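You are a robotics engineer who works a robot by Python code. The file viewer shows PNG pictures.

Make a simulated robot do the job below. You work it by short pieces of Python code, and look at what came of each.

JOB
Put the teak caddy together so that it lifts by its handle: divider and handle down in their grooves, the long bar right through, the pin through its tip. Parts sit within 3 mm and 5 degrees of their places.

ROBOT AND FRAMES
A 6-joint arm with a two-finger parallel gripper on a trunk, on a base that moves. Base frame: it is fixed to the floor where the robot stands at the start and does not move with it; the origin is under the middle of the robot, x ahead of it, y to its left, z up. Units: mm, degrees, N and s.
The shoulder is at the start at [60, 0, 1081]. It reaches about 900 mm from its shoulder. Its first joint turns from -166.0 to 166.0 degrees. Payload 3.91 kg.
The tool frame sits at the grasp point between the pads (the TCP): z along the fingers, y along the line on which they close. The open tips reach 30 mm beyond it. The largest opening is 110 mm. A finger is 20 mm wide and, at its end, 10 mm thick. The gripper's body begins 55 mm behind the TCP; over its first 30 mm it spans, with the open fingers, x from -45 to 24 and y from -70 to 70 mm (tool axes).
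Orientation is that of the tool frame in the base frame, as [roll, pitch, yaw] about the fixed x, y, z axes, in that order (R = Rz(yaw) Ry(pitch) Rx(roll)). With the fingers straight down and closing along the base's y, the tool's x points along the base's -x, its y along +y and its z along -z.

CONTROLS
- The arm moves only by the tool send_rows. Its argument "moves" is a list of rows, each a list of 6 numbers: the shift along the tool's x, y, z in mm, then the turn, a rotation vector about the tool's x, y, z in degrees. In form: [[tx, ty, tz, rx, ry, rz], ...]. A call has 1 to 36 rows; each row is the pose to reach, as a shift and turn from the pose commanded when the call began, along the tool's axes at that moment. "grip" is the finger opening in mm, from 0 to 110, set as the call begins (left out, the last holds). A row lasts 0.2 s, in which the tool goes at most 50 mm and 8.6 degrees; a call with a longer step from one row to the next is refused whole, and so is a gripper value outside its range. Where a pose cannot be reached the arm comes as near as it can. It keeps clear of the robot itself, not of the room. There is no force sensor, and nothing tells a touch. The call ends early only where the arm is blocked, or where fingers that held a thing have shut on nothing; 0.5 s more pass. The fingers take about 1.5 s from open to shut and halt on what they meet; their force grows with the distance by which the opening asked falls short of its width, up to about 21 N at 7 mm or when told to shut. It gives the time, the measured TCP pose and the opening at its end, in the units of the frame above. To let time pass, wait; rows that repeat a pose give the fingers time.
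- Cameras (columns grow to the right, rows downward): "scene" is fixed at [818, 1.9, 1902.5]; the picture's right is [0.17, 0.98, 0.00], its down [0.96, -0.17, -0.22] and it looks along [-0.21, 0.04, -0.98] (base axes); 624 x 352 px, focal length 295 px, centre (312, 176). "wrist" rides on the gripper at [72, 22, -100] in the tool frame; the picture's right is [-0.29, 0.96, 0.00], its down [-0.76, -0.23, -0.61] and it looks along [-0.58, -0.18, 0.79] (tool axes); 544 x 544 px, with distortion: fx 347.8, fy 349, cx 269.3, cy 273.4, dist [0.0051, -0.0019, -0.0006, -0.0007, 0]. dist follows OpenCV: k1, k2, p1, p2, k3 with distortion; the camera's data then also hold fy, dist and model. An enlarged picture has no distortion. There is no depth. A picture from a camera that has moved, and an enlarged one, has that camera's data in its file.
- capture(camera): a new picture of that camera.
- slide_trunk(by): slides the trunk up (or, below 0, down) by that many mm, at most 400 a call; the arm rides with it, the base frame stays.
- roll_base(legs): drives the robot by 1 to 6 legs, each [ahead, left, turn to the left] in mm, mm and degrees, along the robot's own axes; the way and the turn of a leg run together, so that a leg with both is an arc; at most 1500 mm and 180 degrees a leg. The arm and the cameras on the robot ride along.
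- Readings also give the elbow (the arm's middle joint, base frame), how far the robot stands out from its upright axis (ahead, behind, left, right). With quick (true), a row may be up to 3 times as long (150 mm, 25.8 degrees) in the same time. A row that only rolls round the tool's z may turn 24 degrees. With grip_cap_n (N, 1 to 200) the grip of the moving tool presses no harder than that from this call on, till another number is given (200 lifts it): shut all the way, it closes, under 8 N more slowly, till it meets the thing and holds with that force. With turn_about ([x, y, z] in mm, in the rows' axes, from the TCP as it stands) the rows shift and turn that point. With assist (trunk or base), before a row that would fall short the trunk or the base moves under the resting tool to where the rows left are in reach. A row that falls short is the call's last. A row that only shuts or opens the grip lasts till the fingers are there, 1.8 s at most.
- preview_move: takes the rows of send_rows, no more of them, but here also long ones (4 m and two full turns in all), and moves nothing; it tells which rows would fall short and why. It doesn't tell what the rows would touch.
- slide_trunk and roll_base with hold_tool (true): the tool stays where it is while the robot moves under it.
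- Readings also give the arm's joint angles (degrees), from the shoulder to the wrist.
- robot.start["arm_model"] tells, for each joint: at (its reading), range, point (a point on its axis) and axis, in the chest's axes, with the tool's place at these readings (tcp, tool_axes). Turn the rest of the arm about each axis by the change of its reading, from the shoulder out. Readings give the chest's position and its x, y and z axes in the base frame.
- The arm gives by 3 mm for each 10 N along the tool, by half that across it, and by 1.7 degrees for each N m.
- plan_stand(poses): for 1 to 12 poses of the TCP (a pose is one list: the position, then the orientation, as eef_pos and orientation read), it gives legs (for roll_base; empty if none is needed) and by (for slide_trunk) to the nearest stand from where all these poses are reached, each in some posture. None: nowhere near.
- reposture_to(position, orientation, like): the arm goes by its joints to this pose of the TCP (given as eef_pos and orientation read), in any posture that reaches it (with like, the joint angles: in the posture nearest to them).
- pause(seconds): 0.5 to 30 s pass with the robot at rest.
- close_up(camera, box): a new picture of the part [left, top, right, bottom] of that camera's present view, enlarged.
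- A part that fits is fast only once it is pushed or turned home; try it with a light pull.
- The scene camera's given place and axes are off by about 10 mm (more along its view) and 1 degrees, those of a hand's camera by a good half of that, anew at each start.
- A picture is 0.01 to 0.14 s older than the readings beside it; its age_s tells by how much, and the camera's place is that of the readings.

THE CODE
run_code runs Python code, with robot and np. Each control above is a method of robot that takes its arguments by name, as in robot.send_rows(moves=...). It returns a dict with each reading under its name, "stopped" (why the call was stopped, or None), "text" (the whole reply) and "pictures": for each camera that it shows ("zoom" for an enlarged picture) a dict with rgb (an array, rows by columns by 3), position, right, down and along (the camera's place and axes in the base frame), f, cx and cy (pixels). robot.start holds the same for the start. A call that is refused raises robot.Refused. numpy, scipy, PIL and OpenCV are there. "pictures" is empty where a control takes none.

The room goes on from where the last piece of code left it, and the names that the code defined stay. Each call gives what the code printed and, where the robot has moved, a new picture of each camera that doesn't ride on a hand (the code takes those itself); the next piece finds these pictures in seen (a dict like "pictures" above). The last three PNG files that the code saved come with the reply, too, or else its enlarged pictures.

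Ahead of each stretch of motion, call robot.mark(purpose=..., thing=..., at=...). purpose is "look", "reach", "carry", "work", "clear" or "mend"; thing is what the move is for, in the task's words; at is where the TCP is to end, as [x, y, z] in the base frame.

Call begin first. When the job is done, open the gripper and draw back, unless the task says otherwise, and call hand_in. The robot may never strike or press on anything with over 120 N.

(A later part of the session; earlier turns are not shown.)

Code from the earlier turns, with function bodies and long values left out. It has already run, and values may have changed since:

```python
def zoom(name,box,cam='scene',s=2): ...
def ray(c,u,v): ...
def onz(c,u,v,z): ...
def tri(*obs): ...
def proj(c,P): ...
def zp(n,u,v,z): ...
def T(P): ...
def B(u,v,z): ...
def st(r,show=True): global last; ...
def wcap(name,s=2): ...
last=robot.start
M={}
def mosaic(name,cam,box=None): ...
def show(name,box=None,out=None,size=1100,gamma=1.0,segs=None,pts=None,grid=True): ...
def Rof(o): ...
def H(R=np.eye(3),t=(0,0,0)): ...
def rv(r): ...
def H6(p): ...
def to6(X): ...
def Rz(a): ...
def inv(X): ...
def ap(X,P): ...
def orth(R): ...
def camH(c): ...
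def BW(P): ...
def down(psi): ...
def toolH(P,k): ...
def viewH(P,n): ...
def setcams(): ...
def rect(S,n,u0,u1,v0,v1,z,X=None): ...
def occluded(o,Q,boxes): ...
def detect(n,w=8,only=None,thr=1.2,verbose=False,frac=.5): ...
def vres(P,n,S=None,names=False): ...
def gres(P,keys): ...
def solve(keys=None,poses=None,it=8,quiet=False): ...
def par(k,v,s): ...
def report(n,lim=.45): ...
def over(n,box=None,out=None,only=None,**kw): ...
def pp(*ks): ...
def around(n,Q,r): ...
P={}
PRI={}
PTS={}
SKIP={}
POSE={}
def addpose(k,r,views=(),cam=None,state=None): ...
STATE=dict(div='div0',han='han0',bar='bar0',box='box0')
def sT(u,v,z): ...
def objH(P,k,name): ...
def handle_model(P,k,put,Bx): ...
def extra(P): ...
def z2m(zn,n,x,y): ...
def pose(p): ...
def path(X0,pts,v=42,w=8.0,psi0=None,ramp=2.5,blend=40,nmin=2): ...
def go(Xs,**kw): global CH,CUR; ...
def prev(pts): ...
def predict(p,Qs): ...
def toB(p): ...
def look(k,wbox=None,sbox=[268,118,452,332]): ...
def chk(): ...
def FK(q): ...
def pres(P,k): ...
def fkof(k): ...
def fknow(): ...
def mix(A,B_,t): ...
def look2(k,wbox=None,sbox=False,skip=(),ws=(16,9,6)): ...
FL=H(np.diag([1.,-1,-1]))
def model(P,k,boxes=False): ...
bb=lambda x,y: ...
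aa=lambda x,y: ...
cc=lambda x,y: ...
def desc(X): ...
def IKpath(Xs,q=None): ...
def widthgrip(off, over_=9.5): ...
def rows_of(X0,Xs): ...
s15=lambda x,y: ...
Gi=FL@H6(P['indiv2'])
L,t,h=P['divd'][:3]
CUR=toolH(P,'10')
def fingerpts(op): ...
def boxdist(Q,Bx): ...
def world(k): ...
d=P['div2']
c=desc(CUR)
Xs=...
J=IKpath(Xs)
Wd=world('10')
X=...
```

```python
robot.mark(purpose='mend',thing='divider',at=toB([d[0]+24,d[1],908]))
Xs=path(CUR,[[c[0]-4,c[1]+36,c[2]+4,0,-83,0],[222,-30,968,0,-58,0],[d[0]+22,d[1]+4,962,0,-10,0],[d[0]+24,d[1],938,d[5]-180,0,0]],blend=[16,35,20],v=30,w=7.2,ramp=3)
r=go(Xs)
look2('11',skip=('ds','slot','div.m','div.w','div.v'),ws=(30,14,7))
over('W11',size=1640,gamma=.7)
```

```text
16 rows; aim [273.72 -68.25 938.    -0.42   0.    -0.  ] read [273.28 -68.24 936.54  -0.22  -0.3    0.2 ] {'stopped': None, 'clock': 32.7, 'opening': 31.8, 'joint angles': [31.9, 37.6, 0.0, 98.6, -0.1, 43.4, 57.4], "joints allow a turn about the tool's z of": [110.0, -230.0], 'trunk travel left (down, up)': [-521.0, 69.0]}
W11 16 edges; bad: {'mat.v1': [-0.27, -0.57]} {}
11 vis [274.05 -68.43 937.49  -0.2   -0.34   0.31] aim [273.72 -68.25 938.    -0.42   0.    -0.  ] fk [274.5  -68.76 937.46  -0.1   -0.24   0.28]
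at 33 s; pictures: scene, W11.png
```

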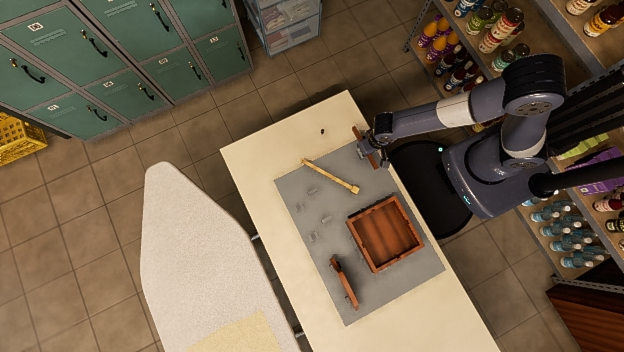

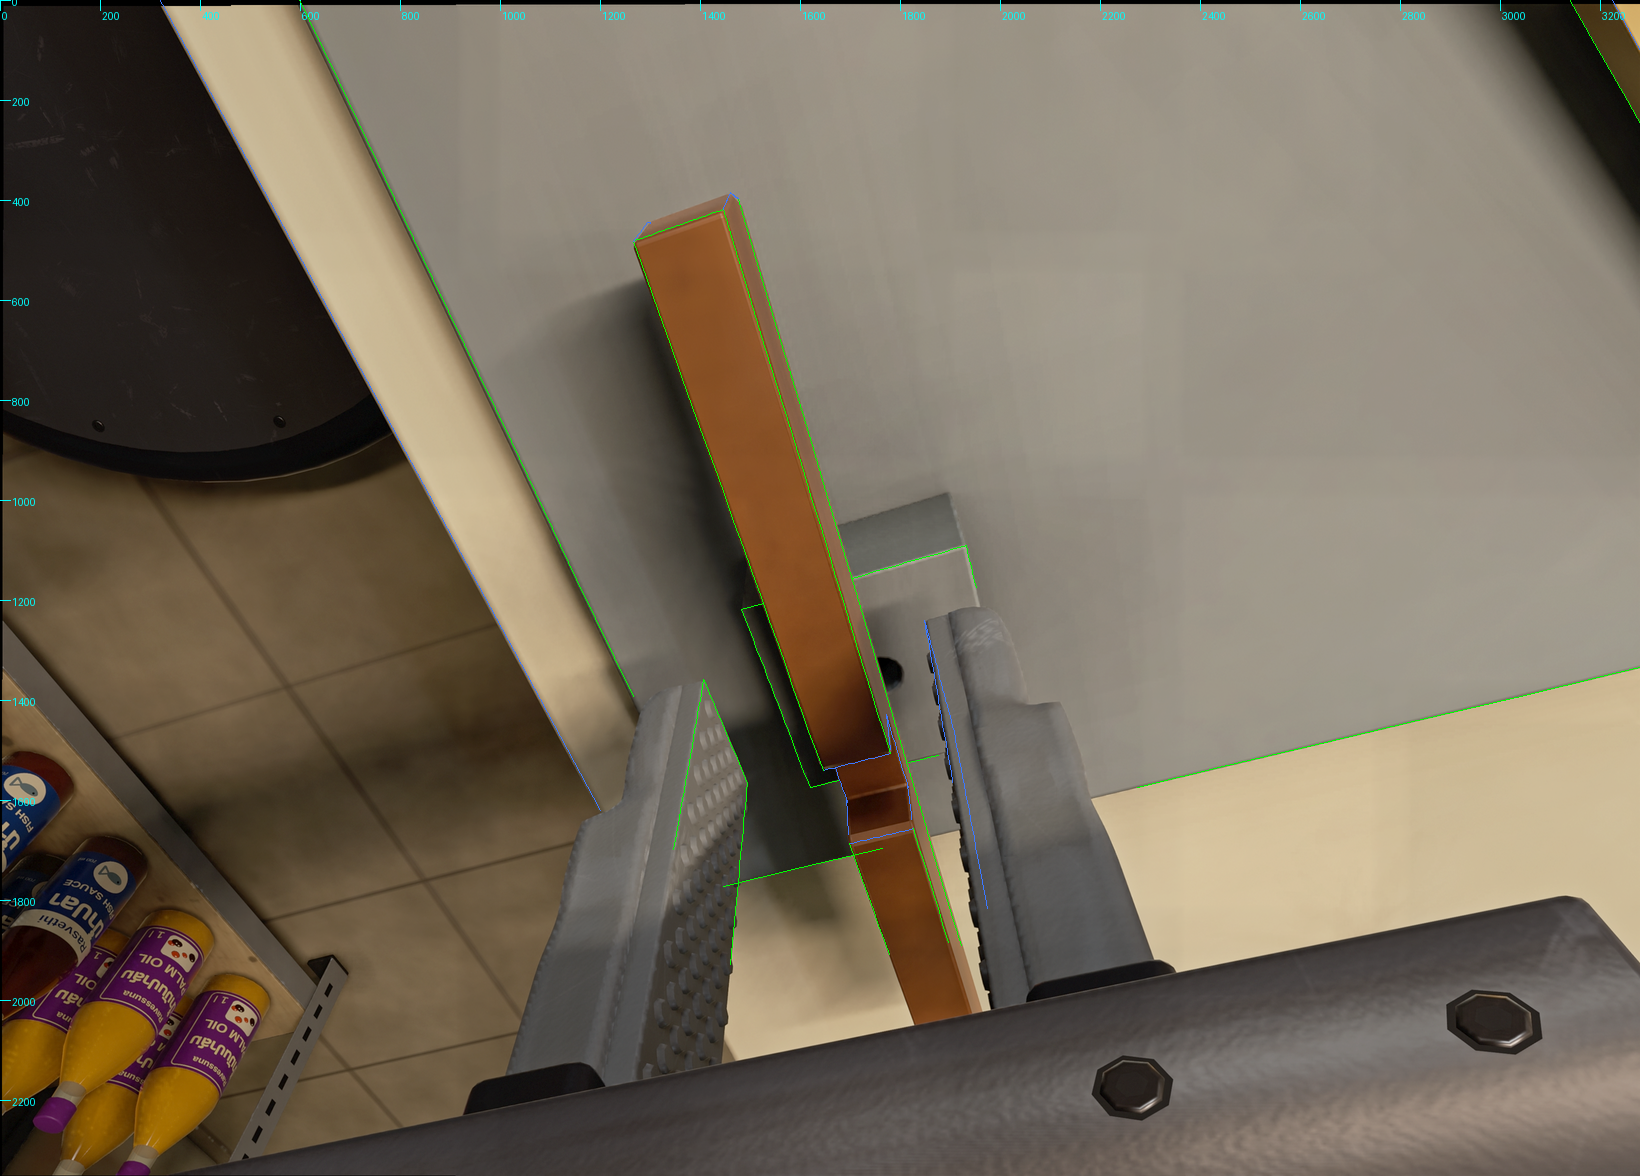

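```python
solve(['tool11','div2','tool10'],['10','11'],quiet=True); d=P['div2']; pp('div2')
CUR=mix(CUR,toolH(P,'11'),.6)
r=go(path(CUR,[[d[0]+24,d[1],908.6,d[5]-180,0,0]],v=14,ramp=2.5))
r=go([CUR,CUR],grip=0); Xf=toolH(P,'11')@inv(fkof('11'))@FK(last['joint angles']); print('fk',desc(Xf))
assert 8<r['opening']<14
g=to6(inv(Xf@FL)@H6(P['div2'])); par('indiv3',[g[0],0,g[2],0,0,180],[2,.3,1,.5,.5,.3]); STATE['div']='indiv3'; print(g)
b=P['box0']; robot.mark(purpose='carry',thing='divider',at=toB([b[0]-g[0],b[1],891]))
c=desc(CUR); r=go(path(CUR,[[c[0],c[1],c[2]+25,c[3]],[c[0]+25,c[1]-9,c[2]+50,0]],v=15,ramp=3,blend=15))
look('12',wbox=[130,0,400,380],sbox=False); over('W12',size=1100,gamma=.7)
```

```text
div2 [249.54 -68.41 876.42   0.06  -0.03 179.58] +- [0.1  0.08 0.11 0.13 0.24 0.06]
5 rows; aim [273.54 -68.41 908.6   -0.42  -0.    -0.  ] read [274.54 -67.92 908.94  -0.22   0.1   -0.  ] {'stopped': None, 'clock': 34.0, 'opening': 31.8, 'joint angles': [32.0, 41.5, 0.0, 98.8, -0.1, 39.7, 57.4], "joints allow a turn about the tool's z of": [110.0, -230.0], 'trunk travel left (down, up)': [-521.0, 69.0]}
2 rows; aim [273.54 -68.41 908.6   -0.42  -0.    -0.  ] read [274.48 -67.79 909.84  -0.22   0.1   -0.  ] {'stopped': None, 'clock': 35.0, 'opening': 11.5, 'joint angles': [32.0, 41.4, 0.0, 98.8, -0.1, 39.8, 57.4], "joints allow a turn about the tool's z of": [110.0, -230.0], 'trunk travel left (down, up)': [-521.0, 69.0]}
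fk [273.58 -67.8  909.51  -0.3   -0.     0.08]
[-23.99  -0.74 -33.13  -0.07  -0.03 179.88]
7 rows; aim [298.54 -77.41 958.6   -0.    -0.    -0.  ] read [297.85 -77.39 958.64  -0.22   0.1   -0.  ] {'stopped': None, 'clock': 36.8, 'opening': 11.4, 'joint angles': [28.4, 34.6, 0.0, 98.5, -0.1, 47.0, 61.0], "joints allow a turn about the tool's z of": [110.0, -230.0], 'trunk travel left (down, up)': [-521.0, 69.0]}
at 37 s; pictures: scene, W12.png
```

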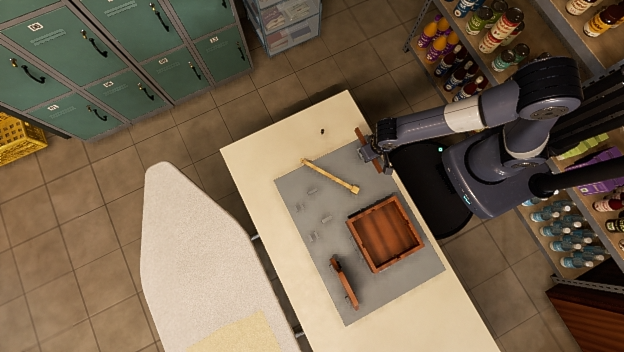

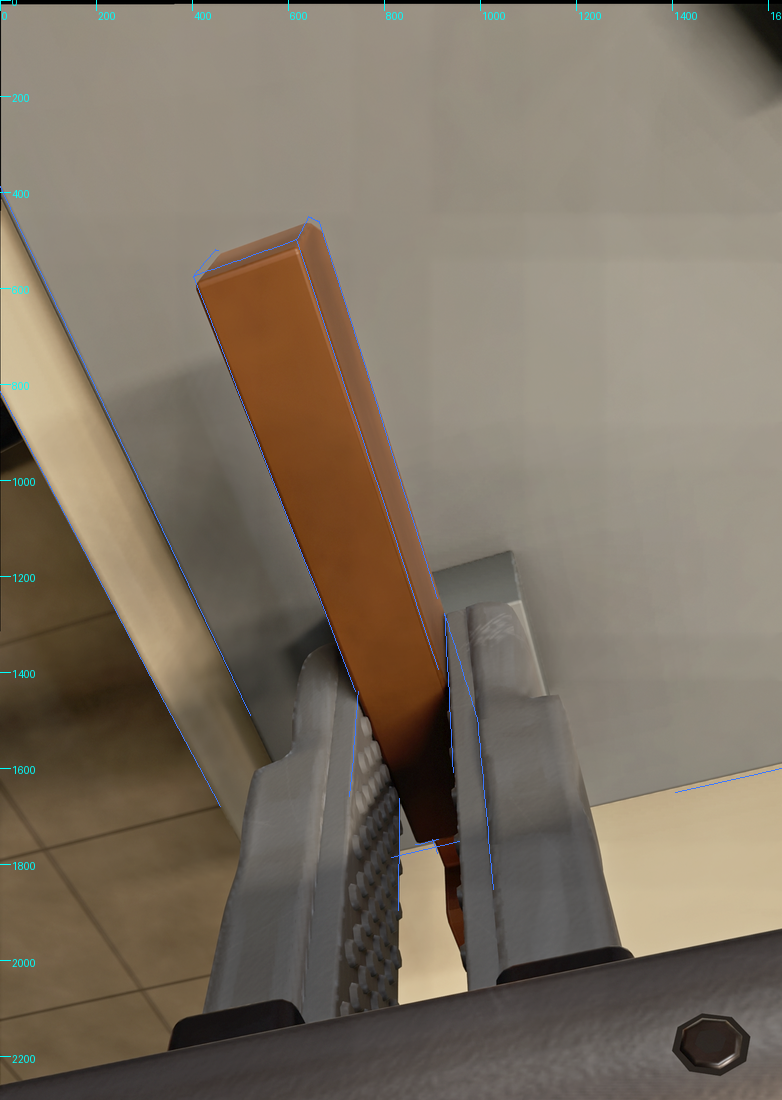

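```python
b=P['box0']; pp('box0','boxd'); top=b[2]+P['boxd'][3]
r=go(path(CUR,[[b[0]+15,b[1]+3,962,0],[b[0]+24.5,b[1],top+33.1+6,b[5]]],v=34,ramp=3.5,blend=30))
look('13',sbox=[325,182,445,290]); POSE['13']['H0']=fknow(); setcams(); print('fk',desc(fknow()))
over('W13',size=1640,gamma=.7); over('S13',size=1440,gamma=.7)
```

```text
box0 [ 548.04 -158.97  850.6    -0.     -0.      0.02] +- [0.36 0.17 0.01 0.01 0.01 0.03]
boxd [96.7  96.66 11.68 56.38  6.49  7.48  6.87  6.8 ] +- [0.11 0.11 0.04 0.27 0.04 0.17 0.07 0.08]
12 rows; aim [ 572.54 -158.97  946.08    0.02   -0.     -0.  ] read [ 575.33 -158.32  946.84    0.38    0.     -0.3 ] {'stopped': None, 'clock': 39.7, 'opening': 11.4, 'joint angles': [-10.9, 40.0, 0.0, 91.7, 0.4, 48.2, 99.5], "joints allow a turn about the tool's z of": [70.0, -270.0], 'trunk travel left (down, up)': [-521.0, 69.0]}
fk [ 575.04 -158.87  946.12    0.26    0.01   -0.3 ]
at 40 s; pictures: scene, W13.png, S13.png
```

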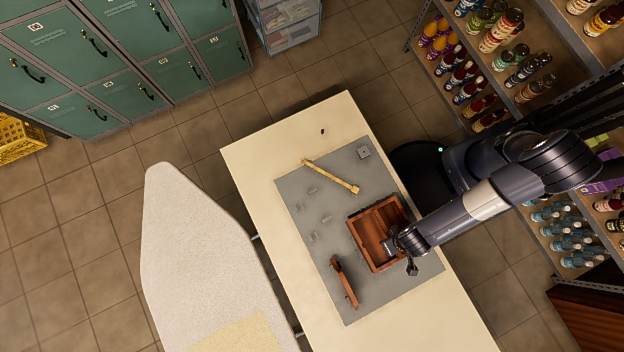

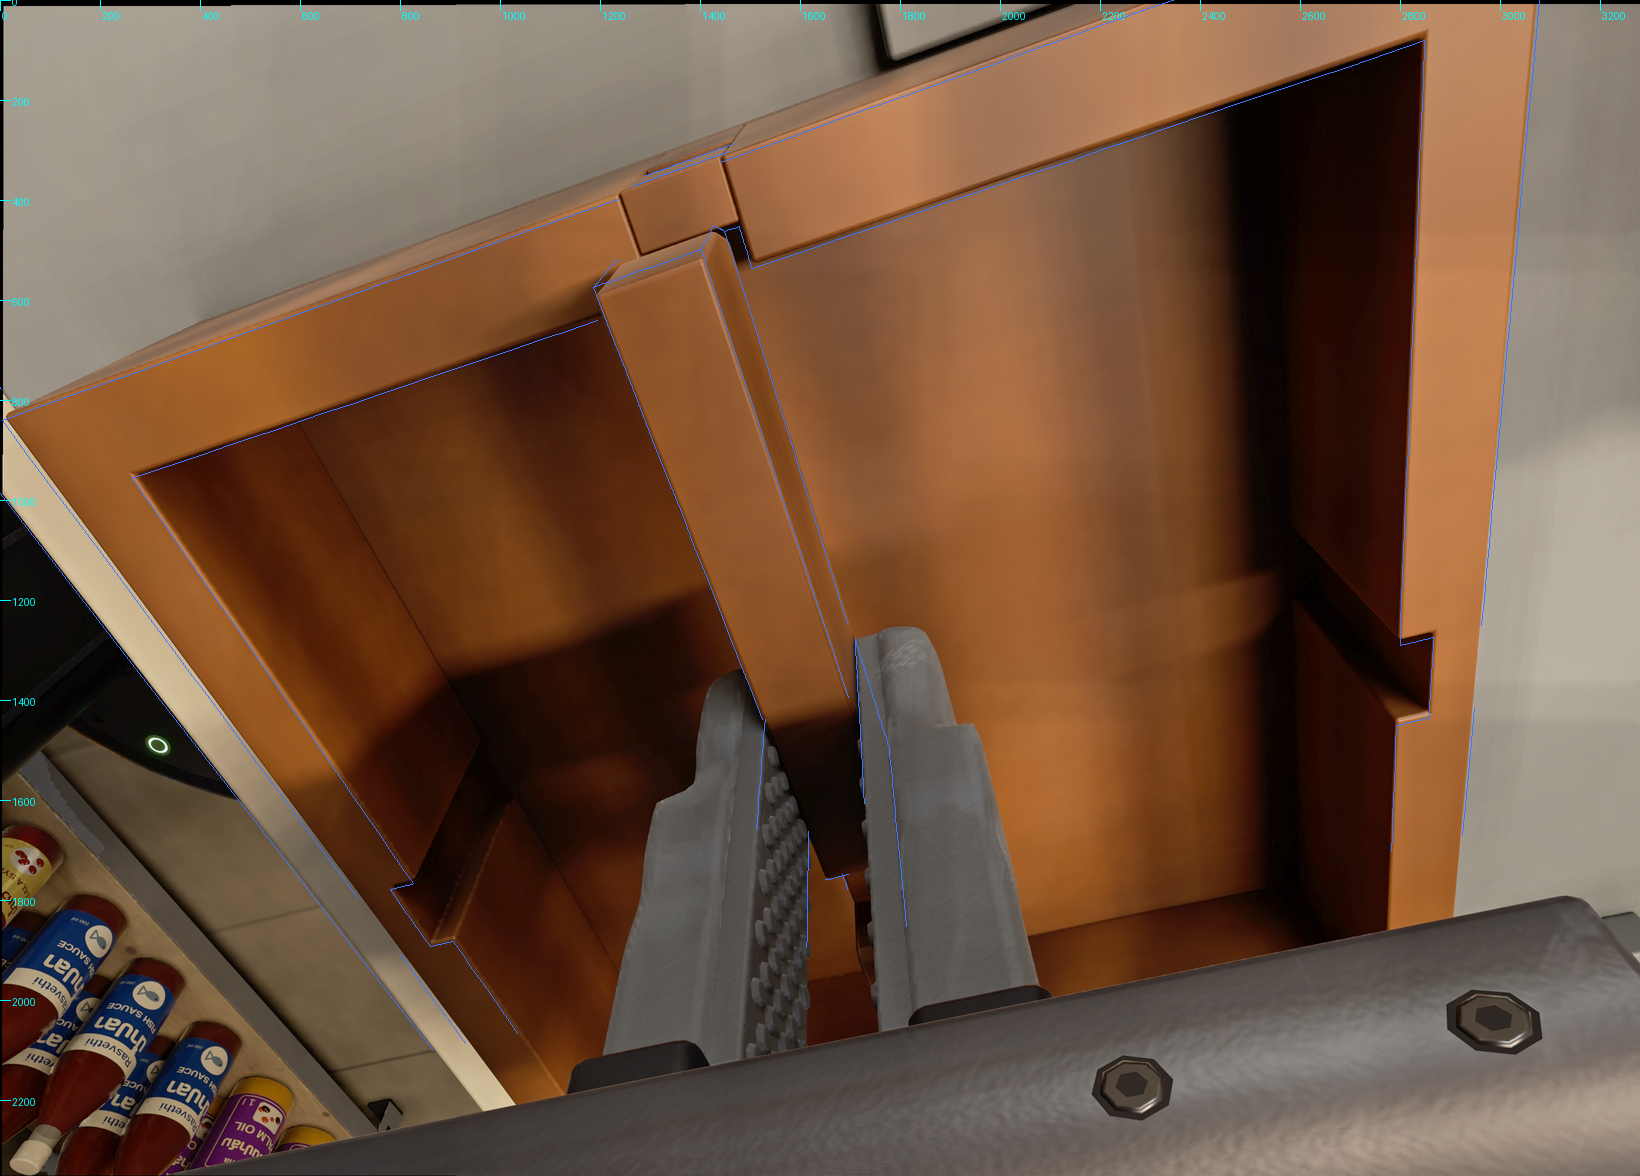

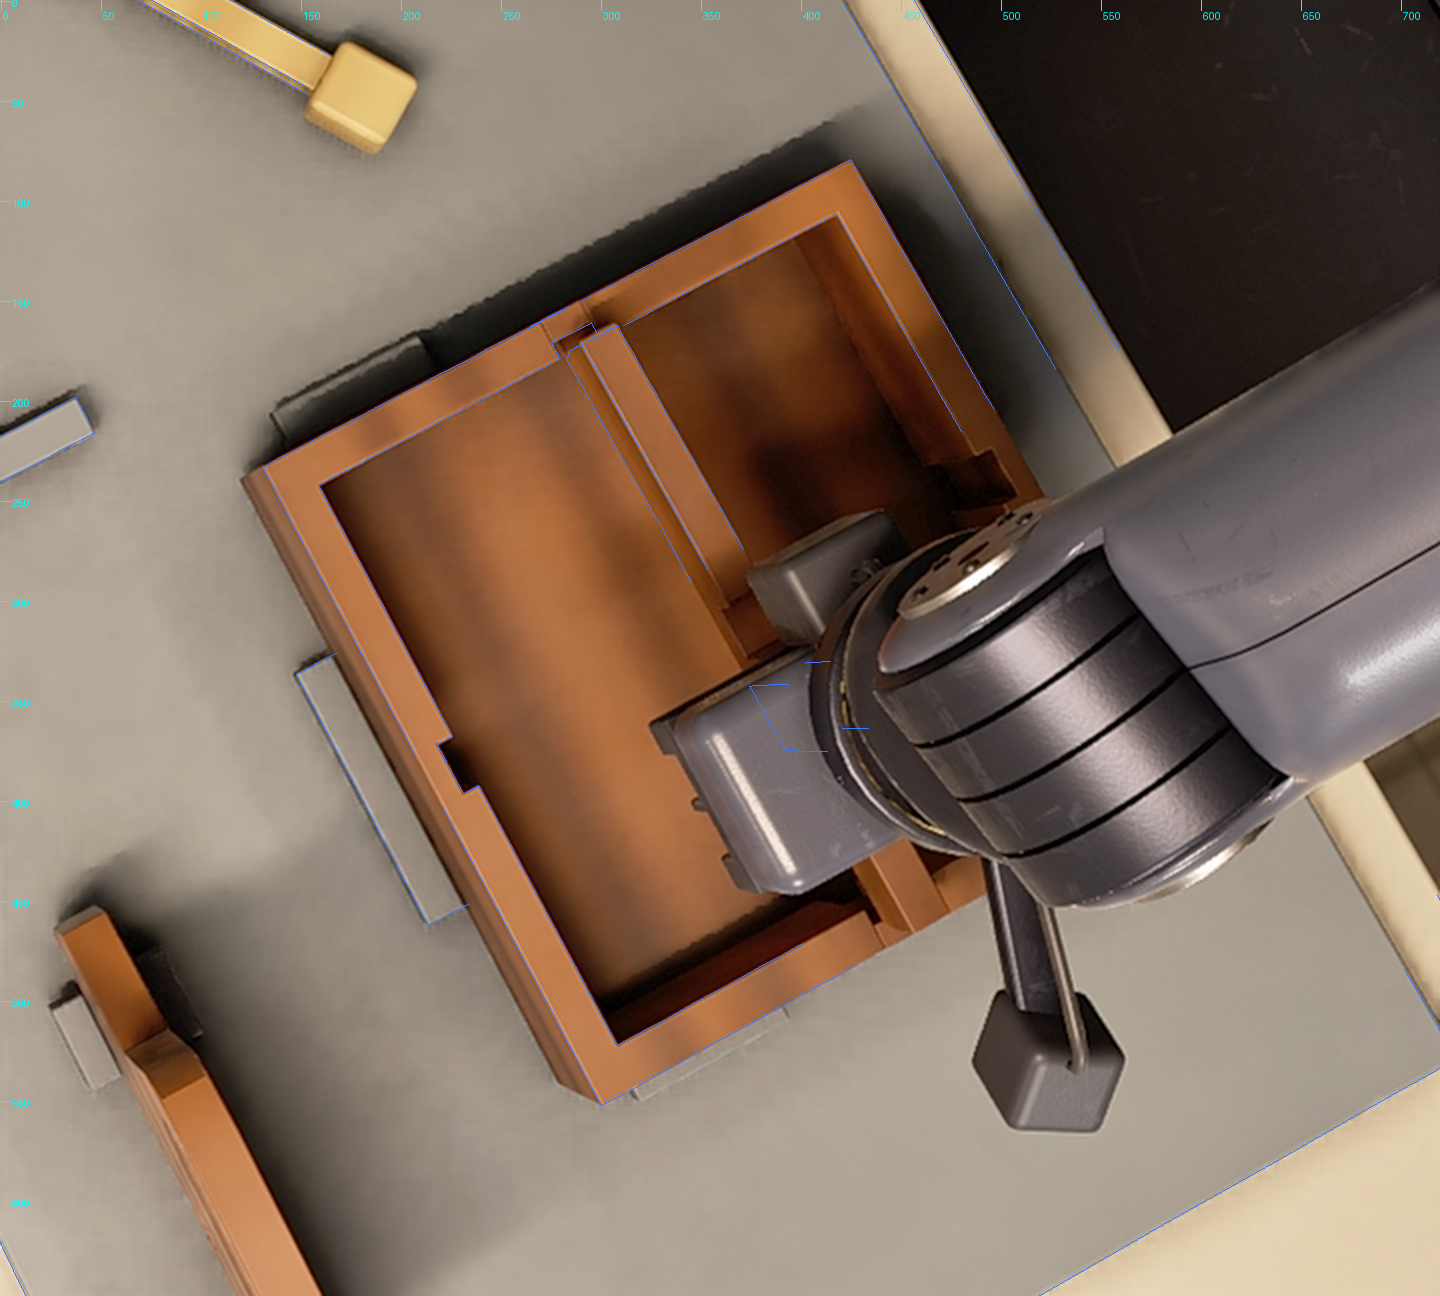

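```python
SKIP['W13']=('f.t','f.n1','f.f','div.n','div.f','div.m','div.w','hole','mat'); SKIP['S13']=('div.n','div.m','div.v','div.w','mat','div.s0','div.e0')
POSE.pop('12',None); M['W12'].pop('pose',None); P.pop('tool12',None); P.pop('op12',None)
PRI['indiv3'][1][:]=[3,.4,1,.5,.5,.3]
for w in(22,12,7): detect('W13',w); solve(['tool13','indiv3'],['13'],quiet=True)
detect('S13',2,only=('div','box.ou0','box.iu0','box.ov0','box.iv0','box.gu0','box.bu0','box.iu1a','box.ou1a')); solve(); detect('W13',7); solve()
report('W13',.3); report('S13',.35); pp('indiv3','box0','boxd','divd','ext')
def divrel(k):
    X=inv(objH(P,k,'box'))@objH(P,k,'div'); L,t,h=P['divd'][:3]; print('tool',desc(toolH(P,k)),'\n ends',ap(X,[[L,0,0],[-L,0,0],[L,0,h],[-L,0,h]]).tolist().__repr__()[:0],ap(X,[[L,0,0],[-L,0,0],[L,0,h],[-L,0,h]]))
divrel('13')
m=M['W13']; b=P['box0']; Lv=P['boxd'][1]-P['boxd'][2]
for uv in[(600,846),(958,1480),(1236,1944)]:
    o,dd=ray(m,*uv); print('floor',o+dd*(b[1]+Lv-o[1])/dd[1])
over('W13',[1100,230,1650,780],'a',size=1100,gamma=.7); over('S13',[250,120,390,260],'b',size=1120,gamma=.8)
```

```text
solve n 1261 median|r| 0.35 rms 0.68
solve n 1261 median|r| 0.34 rms 0.68
W13 25 edges; bad: {'box.gv1a': [-0.28, -0.33]} {}
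S13 16 edges; bad: {} {}
indiv3 [-24.86  -0.3  -33.48  -0.15  -0.13 180.19] +- [0.19 0.17 0.79 0.44 0.35 0.1 ]
box0 [ 548.09 -159.05  850.6     0.     -0.      0.04] +- [0.29 0.15 0.01 0.01 0.01 0.02]
boxd [96.78 96.69 11.73 56.42  6.54  7.55  6.89  6.82] +- [0.09 0.09 0.04 0.25 0.04 0.07 0.07 0.07]
divd [89.17  5.8  23.46  8.14 11.22] +- [0.09 0.02 0.07 0.12 0.07]
ext [-2.1  -1.84 -8.62 -0.18 -0.28  0.01] +- [0.11 0.15 0.23 0.04 0.04 0.04]
tool [ 574.86 -158.47  947.05    0.29   -0.13   -0.25] 
 ends  [[-87.1   -0.62  62.33]
 [ 91.22   0.77  63.4 ]
 [-87.24  -0.6   85.79]
 [ 91.08   0.79  86.86]]
floor [625.55 -74.09 859.04]
floor [556.09 -74.09 860.85]
floor [480.24 -74.09 859.12]
at 40 s; pictures: a.png, b.png
```

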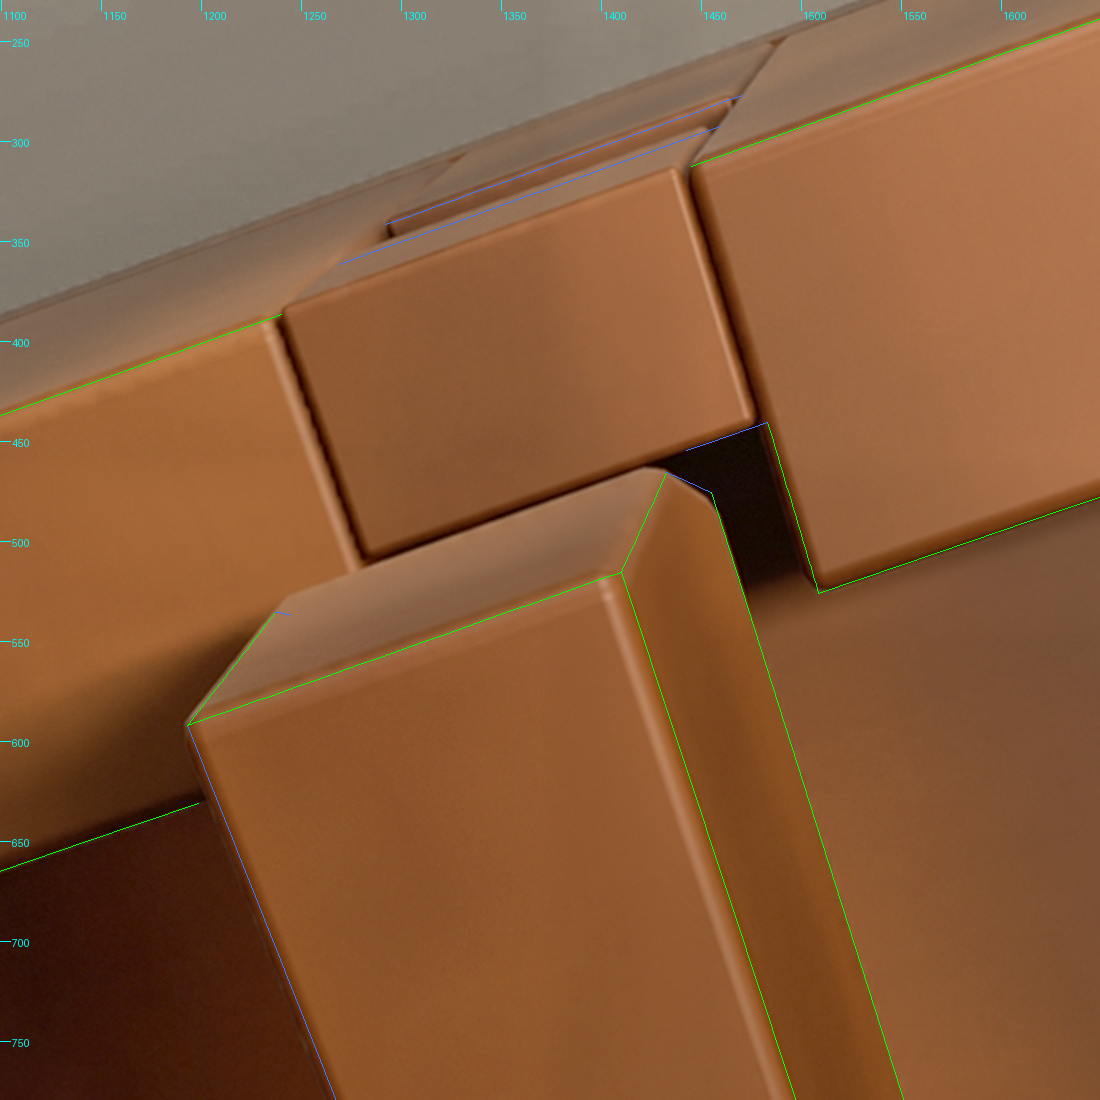

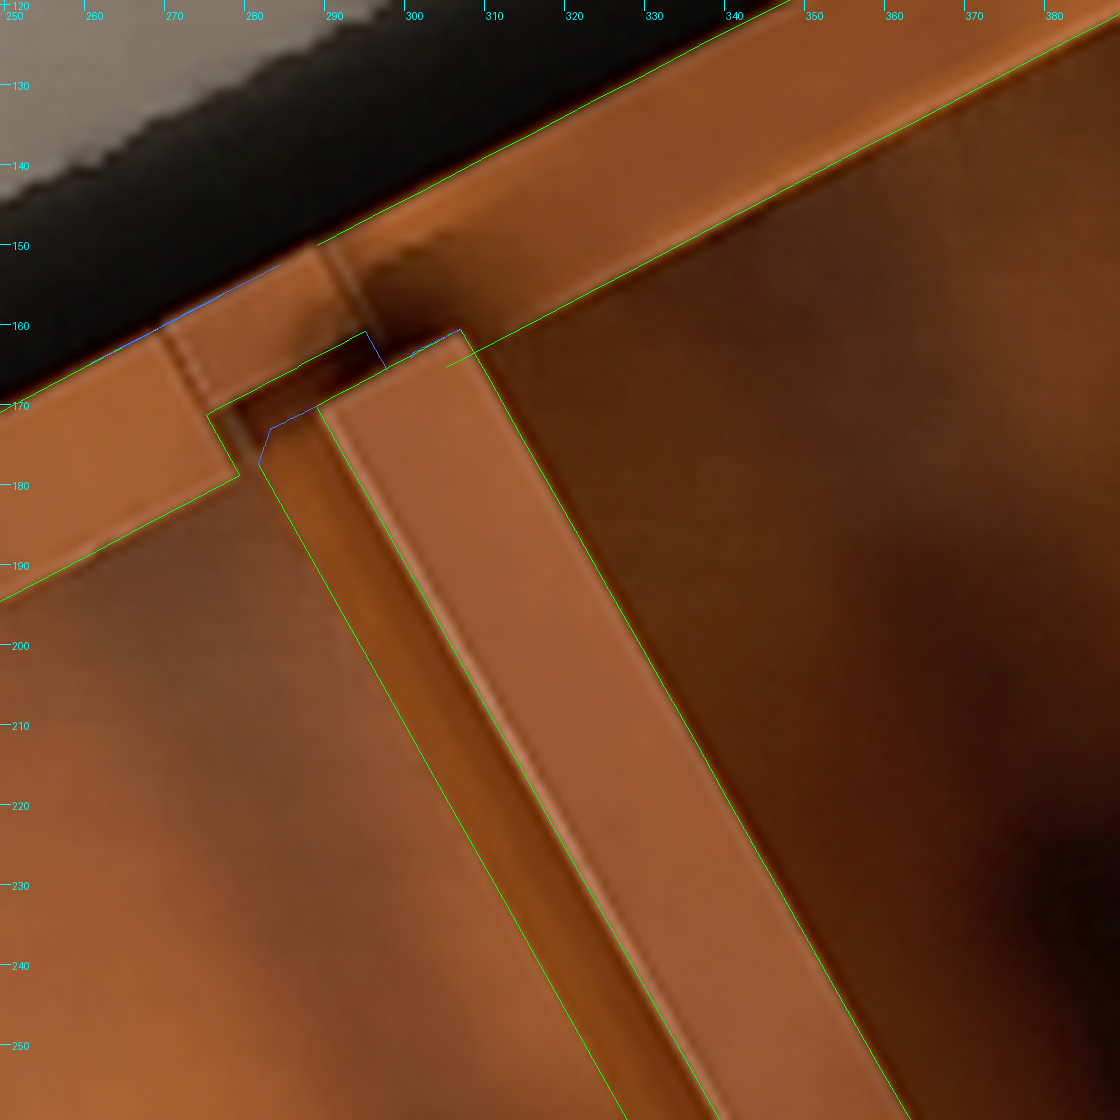

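```python
def target(inname,Xrel): return H6(P[STATE['box']])@Xrel@inv(FL@H6(P[inname]))
CUR=mix(CUR,toolH(P,'13'),.45); hb=P['boxd'][3]
Xt=target('indiv3',H(Rz(180),[0,0,hb+1.8])); print(desc(Xt))
r=go(path(CUR,[list(desc(Xt))],v=2.2,ramp=1.5))
def lookdiv(k,box_=None):
    look(k,sbox=[335,190,439,248]); SKIP['W'+k]=SKIP['W13']; SKIP['S'+k]=SKIP['S13']
    for w in(24,12,7): detect('W'+k,w); solve(['tool'+k],[k],quiet=True)
    detect('S'+k,2,only=('div',)); solve(['tool'+k],[k],quiet=True); report('W'+k,.3); report('S'+k,.35); print('fk',desc(fknow())); divrel(k)
lookdiv('14')
over('W14',[1100,230,1650,780],'a',size=900,gamma=.7); over('S14',around('S14',[462,-159,912],60),'b',size=960,gamma=.8)
```

```text
[ 573.01 -158.77  942.25   -0.15   -0.08    0.09]
4 rows; aim [ 573.01 -158.77  942.25   -0.15   -0.08    0.09] read [ 572.18 -158.16  943.07   -0.11    0.1    -0.2 ] {'stopped': None, 'clock': 41.2, 'opening': 11.4, 'joint angles': [-10.5, 40.3, 0.0, 91.9, 0.4, 47.7, 99.6], "joints allow a turn about the tool's z of": [70.0, -270.0], 'trunk travel left (down, up)': [-521.0, 69.0]}
W14 27 edges; bad: {'box.gv1a': [-0.29, -0.31]} {}
S14 4 edges; bad: {} {}
fk [ 571.66 -158.8   943.04   -0.22   -0.03   -0.29]
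tool [ 571.81 -158.02  943.72   -0.21   -0.09   -0.21] 
 ends  [[-90.18   0.86  59.07]
 [ 88.15   0.69  60.03]
 [-90.31   0.86  82.53]
 [ 88.02   0.69  83.49]]
at 41 s; pictures: scene, a.png, b.png
```

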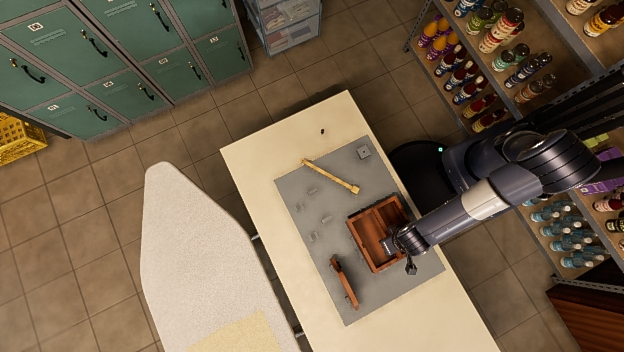

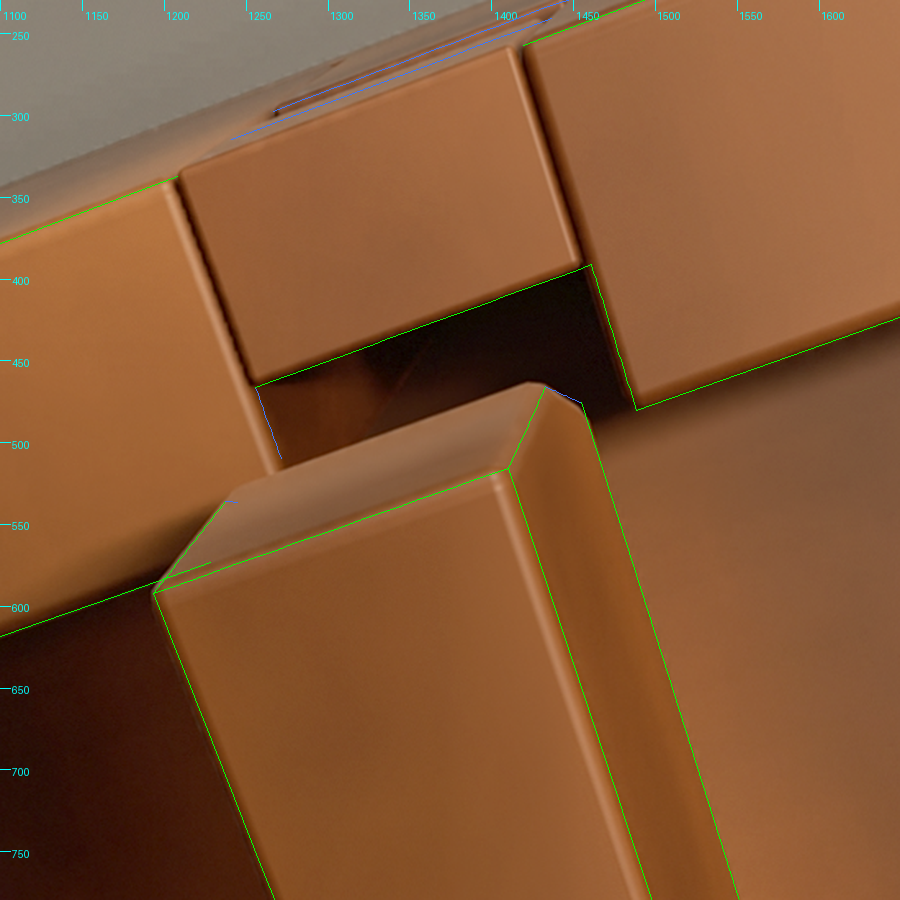

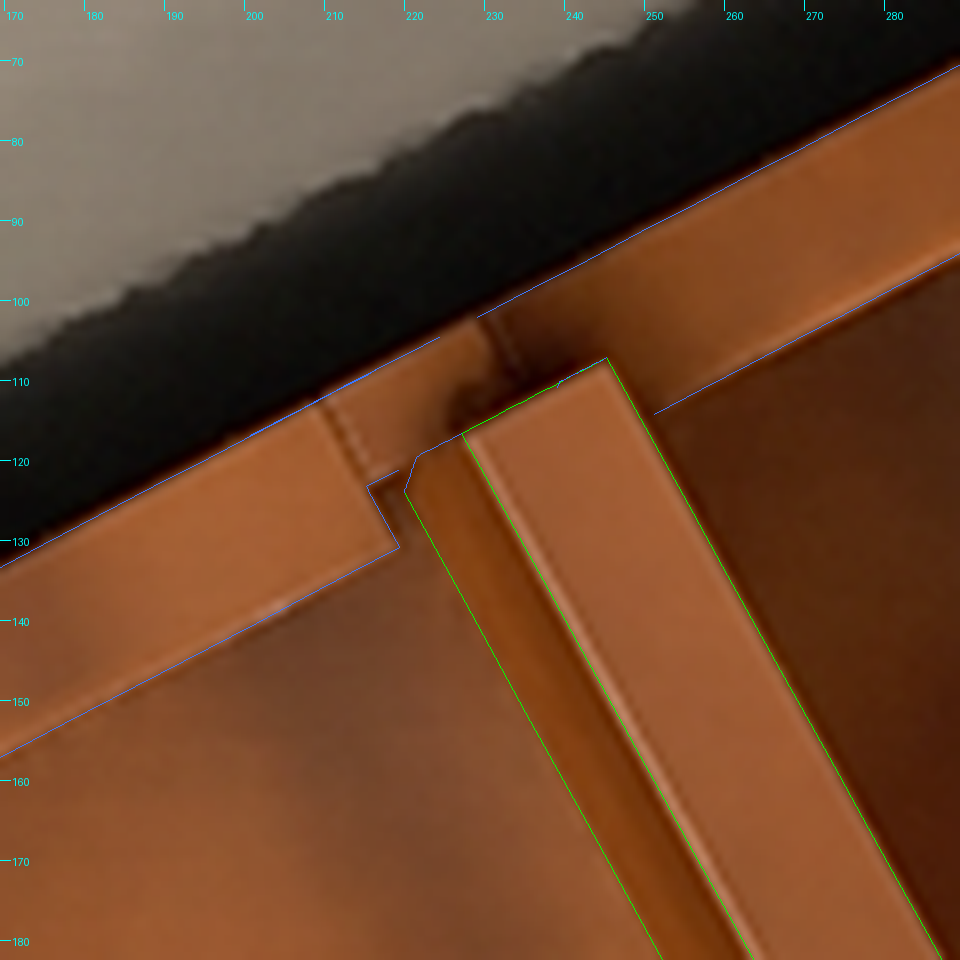

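```python
CUR=toolH(P,'14'); c=desc(CUR); t_=desc(target('indiv3',H(Rz(180),[0,0,hb])))
t_[0]-=.15; t_[5]=0
r=go([pose([*t_[:2],t_[2]+dz,*t_[3:]]) for dz in(2.4,1.4,0,-2,-4)])
lookdiv('15')
over('W15',[1100,230,1650,780],'a',size=900,gamma=.7); over('S15',around('S15',[462,-159,912],60),'b',size=960,gamma=.8)
```

```text
5 rows; aim [ 572.86 -158.77  936.45   -0.16   -0.08    0.  ] read [ 573.71 -159.6   935.47   -0.21   -0.2     0.4 ] {'stopped': None, 'clock': 42.5, 'opening': 11.4, 'joint angles': [-11.0, 41.3, 0.0, 91.8, -0.6, 46.8, 100.7], "joints allow a turn about the tool's z of": [70.0, -270.0], 'trunk travel left (down, up)': [-521.0, 69.0]}
W15 27 edges; bad: {'div.v0b': [0.28, 0.31]} {}
S15 4 edges; bad: {} {}
fk [ 573.09 -159.8   935.72   -0.14   -0.16    0.43]
tool [ 573.53 -159.22  936.09   -0.17   -0.1     0.5 ] 
 ends  [[-88.87  -0.42  52.87]
 [ 89.45  -0.48  51.6 ]
 [-88.71  -0.41  76.33]
 [ 89.62  -0.48  75.06]]
at 43 s; pictures: scene, a.png, b.png
```

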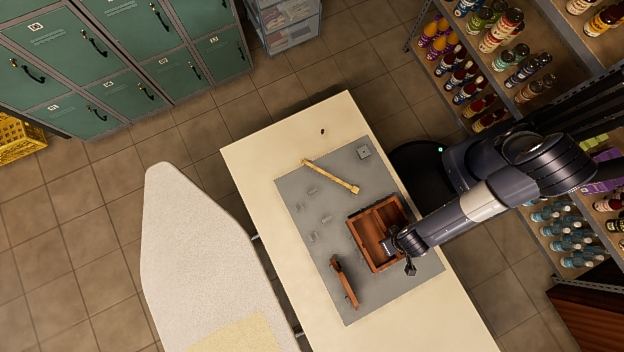

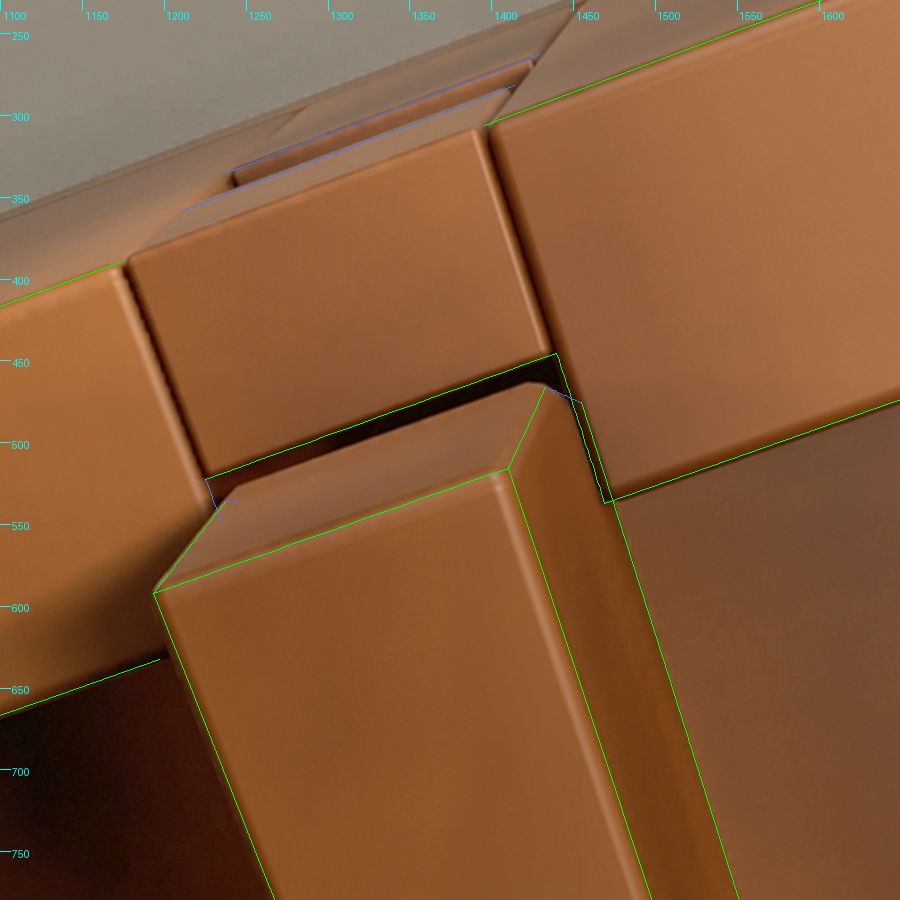

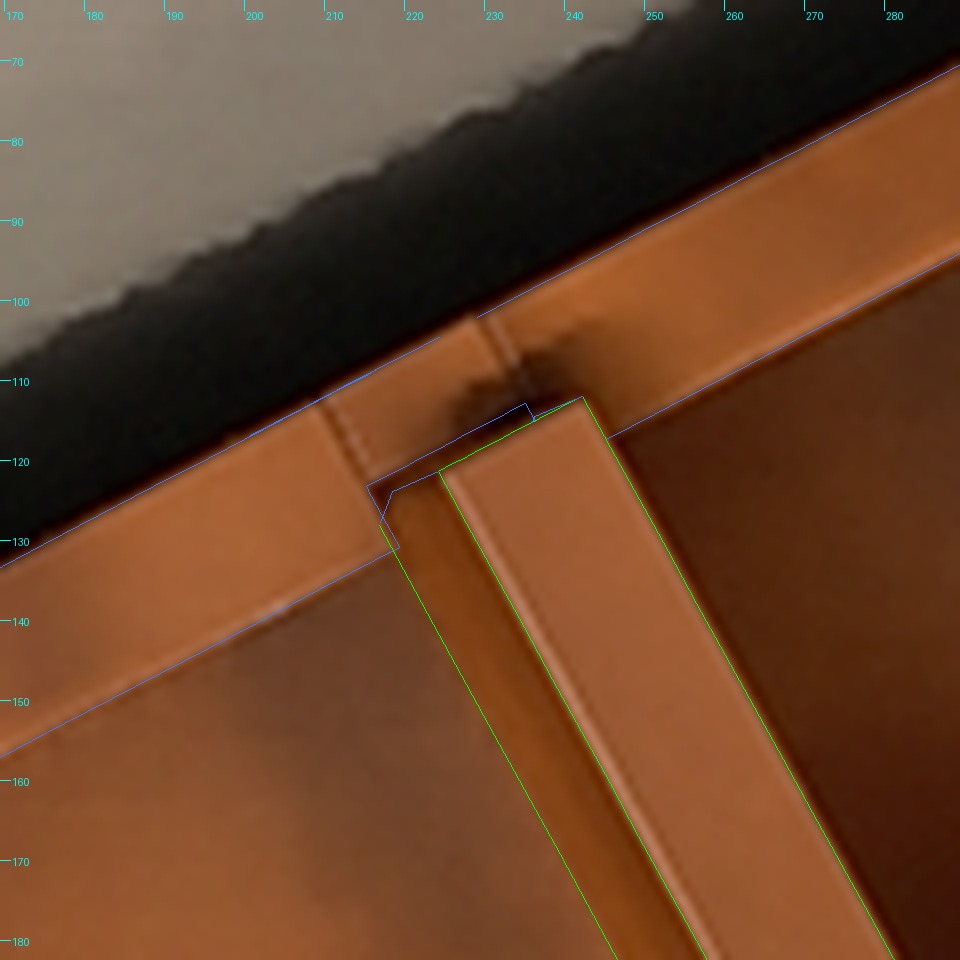

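```python
c=desc(CUR)
r=go(path(CUR,[[c[0]-.2,c[1]+.2,891,c[3],c[4],-.1]],v=8,ramp=2.5))
lookdiv('16')
over('W16',size=1640,gamma=.7); over('S16',size=1248,gamma=.8)
```

```text
8 rows; aim [ 572.66 -158.57  891.     -0.16   -0.08   -0.1 ] read [ 571.54 -157.85  891.17   -0.21   -0.2     0.3 ] {'stopped': None, 'clock': 44.3, 'opening': 11.5, 'joint angles': [-10.9, 46.6, 0.0, 92.6, -0.4, 40.7, 100.4], "joints allow a turn about the tool's z of": [70.0, -270.0], 'trunk travel left (down, up)': [-521.0, 69.0]}
W16 13 edges; bad: {} {}
S16 4 edges; bad: {'div.s1a': [-0.14, -0.52]} {}
fk [ 572.62 -157.99  891.89   -0.05   -0.13    0.25]
tool [ 572.39 -158.16  892.57   -0.22   -0.11    0.32] 
 ends  [[-89.91   0.73   8.98]
 [ 88.42   0.52   8.29]
 [-89.82   0.74  32.44]
 [ 88.51   0.53  31.75]]
at 44 s; pictures: scene, W16.png, S16.png
```

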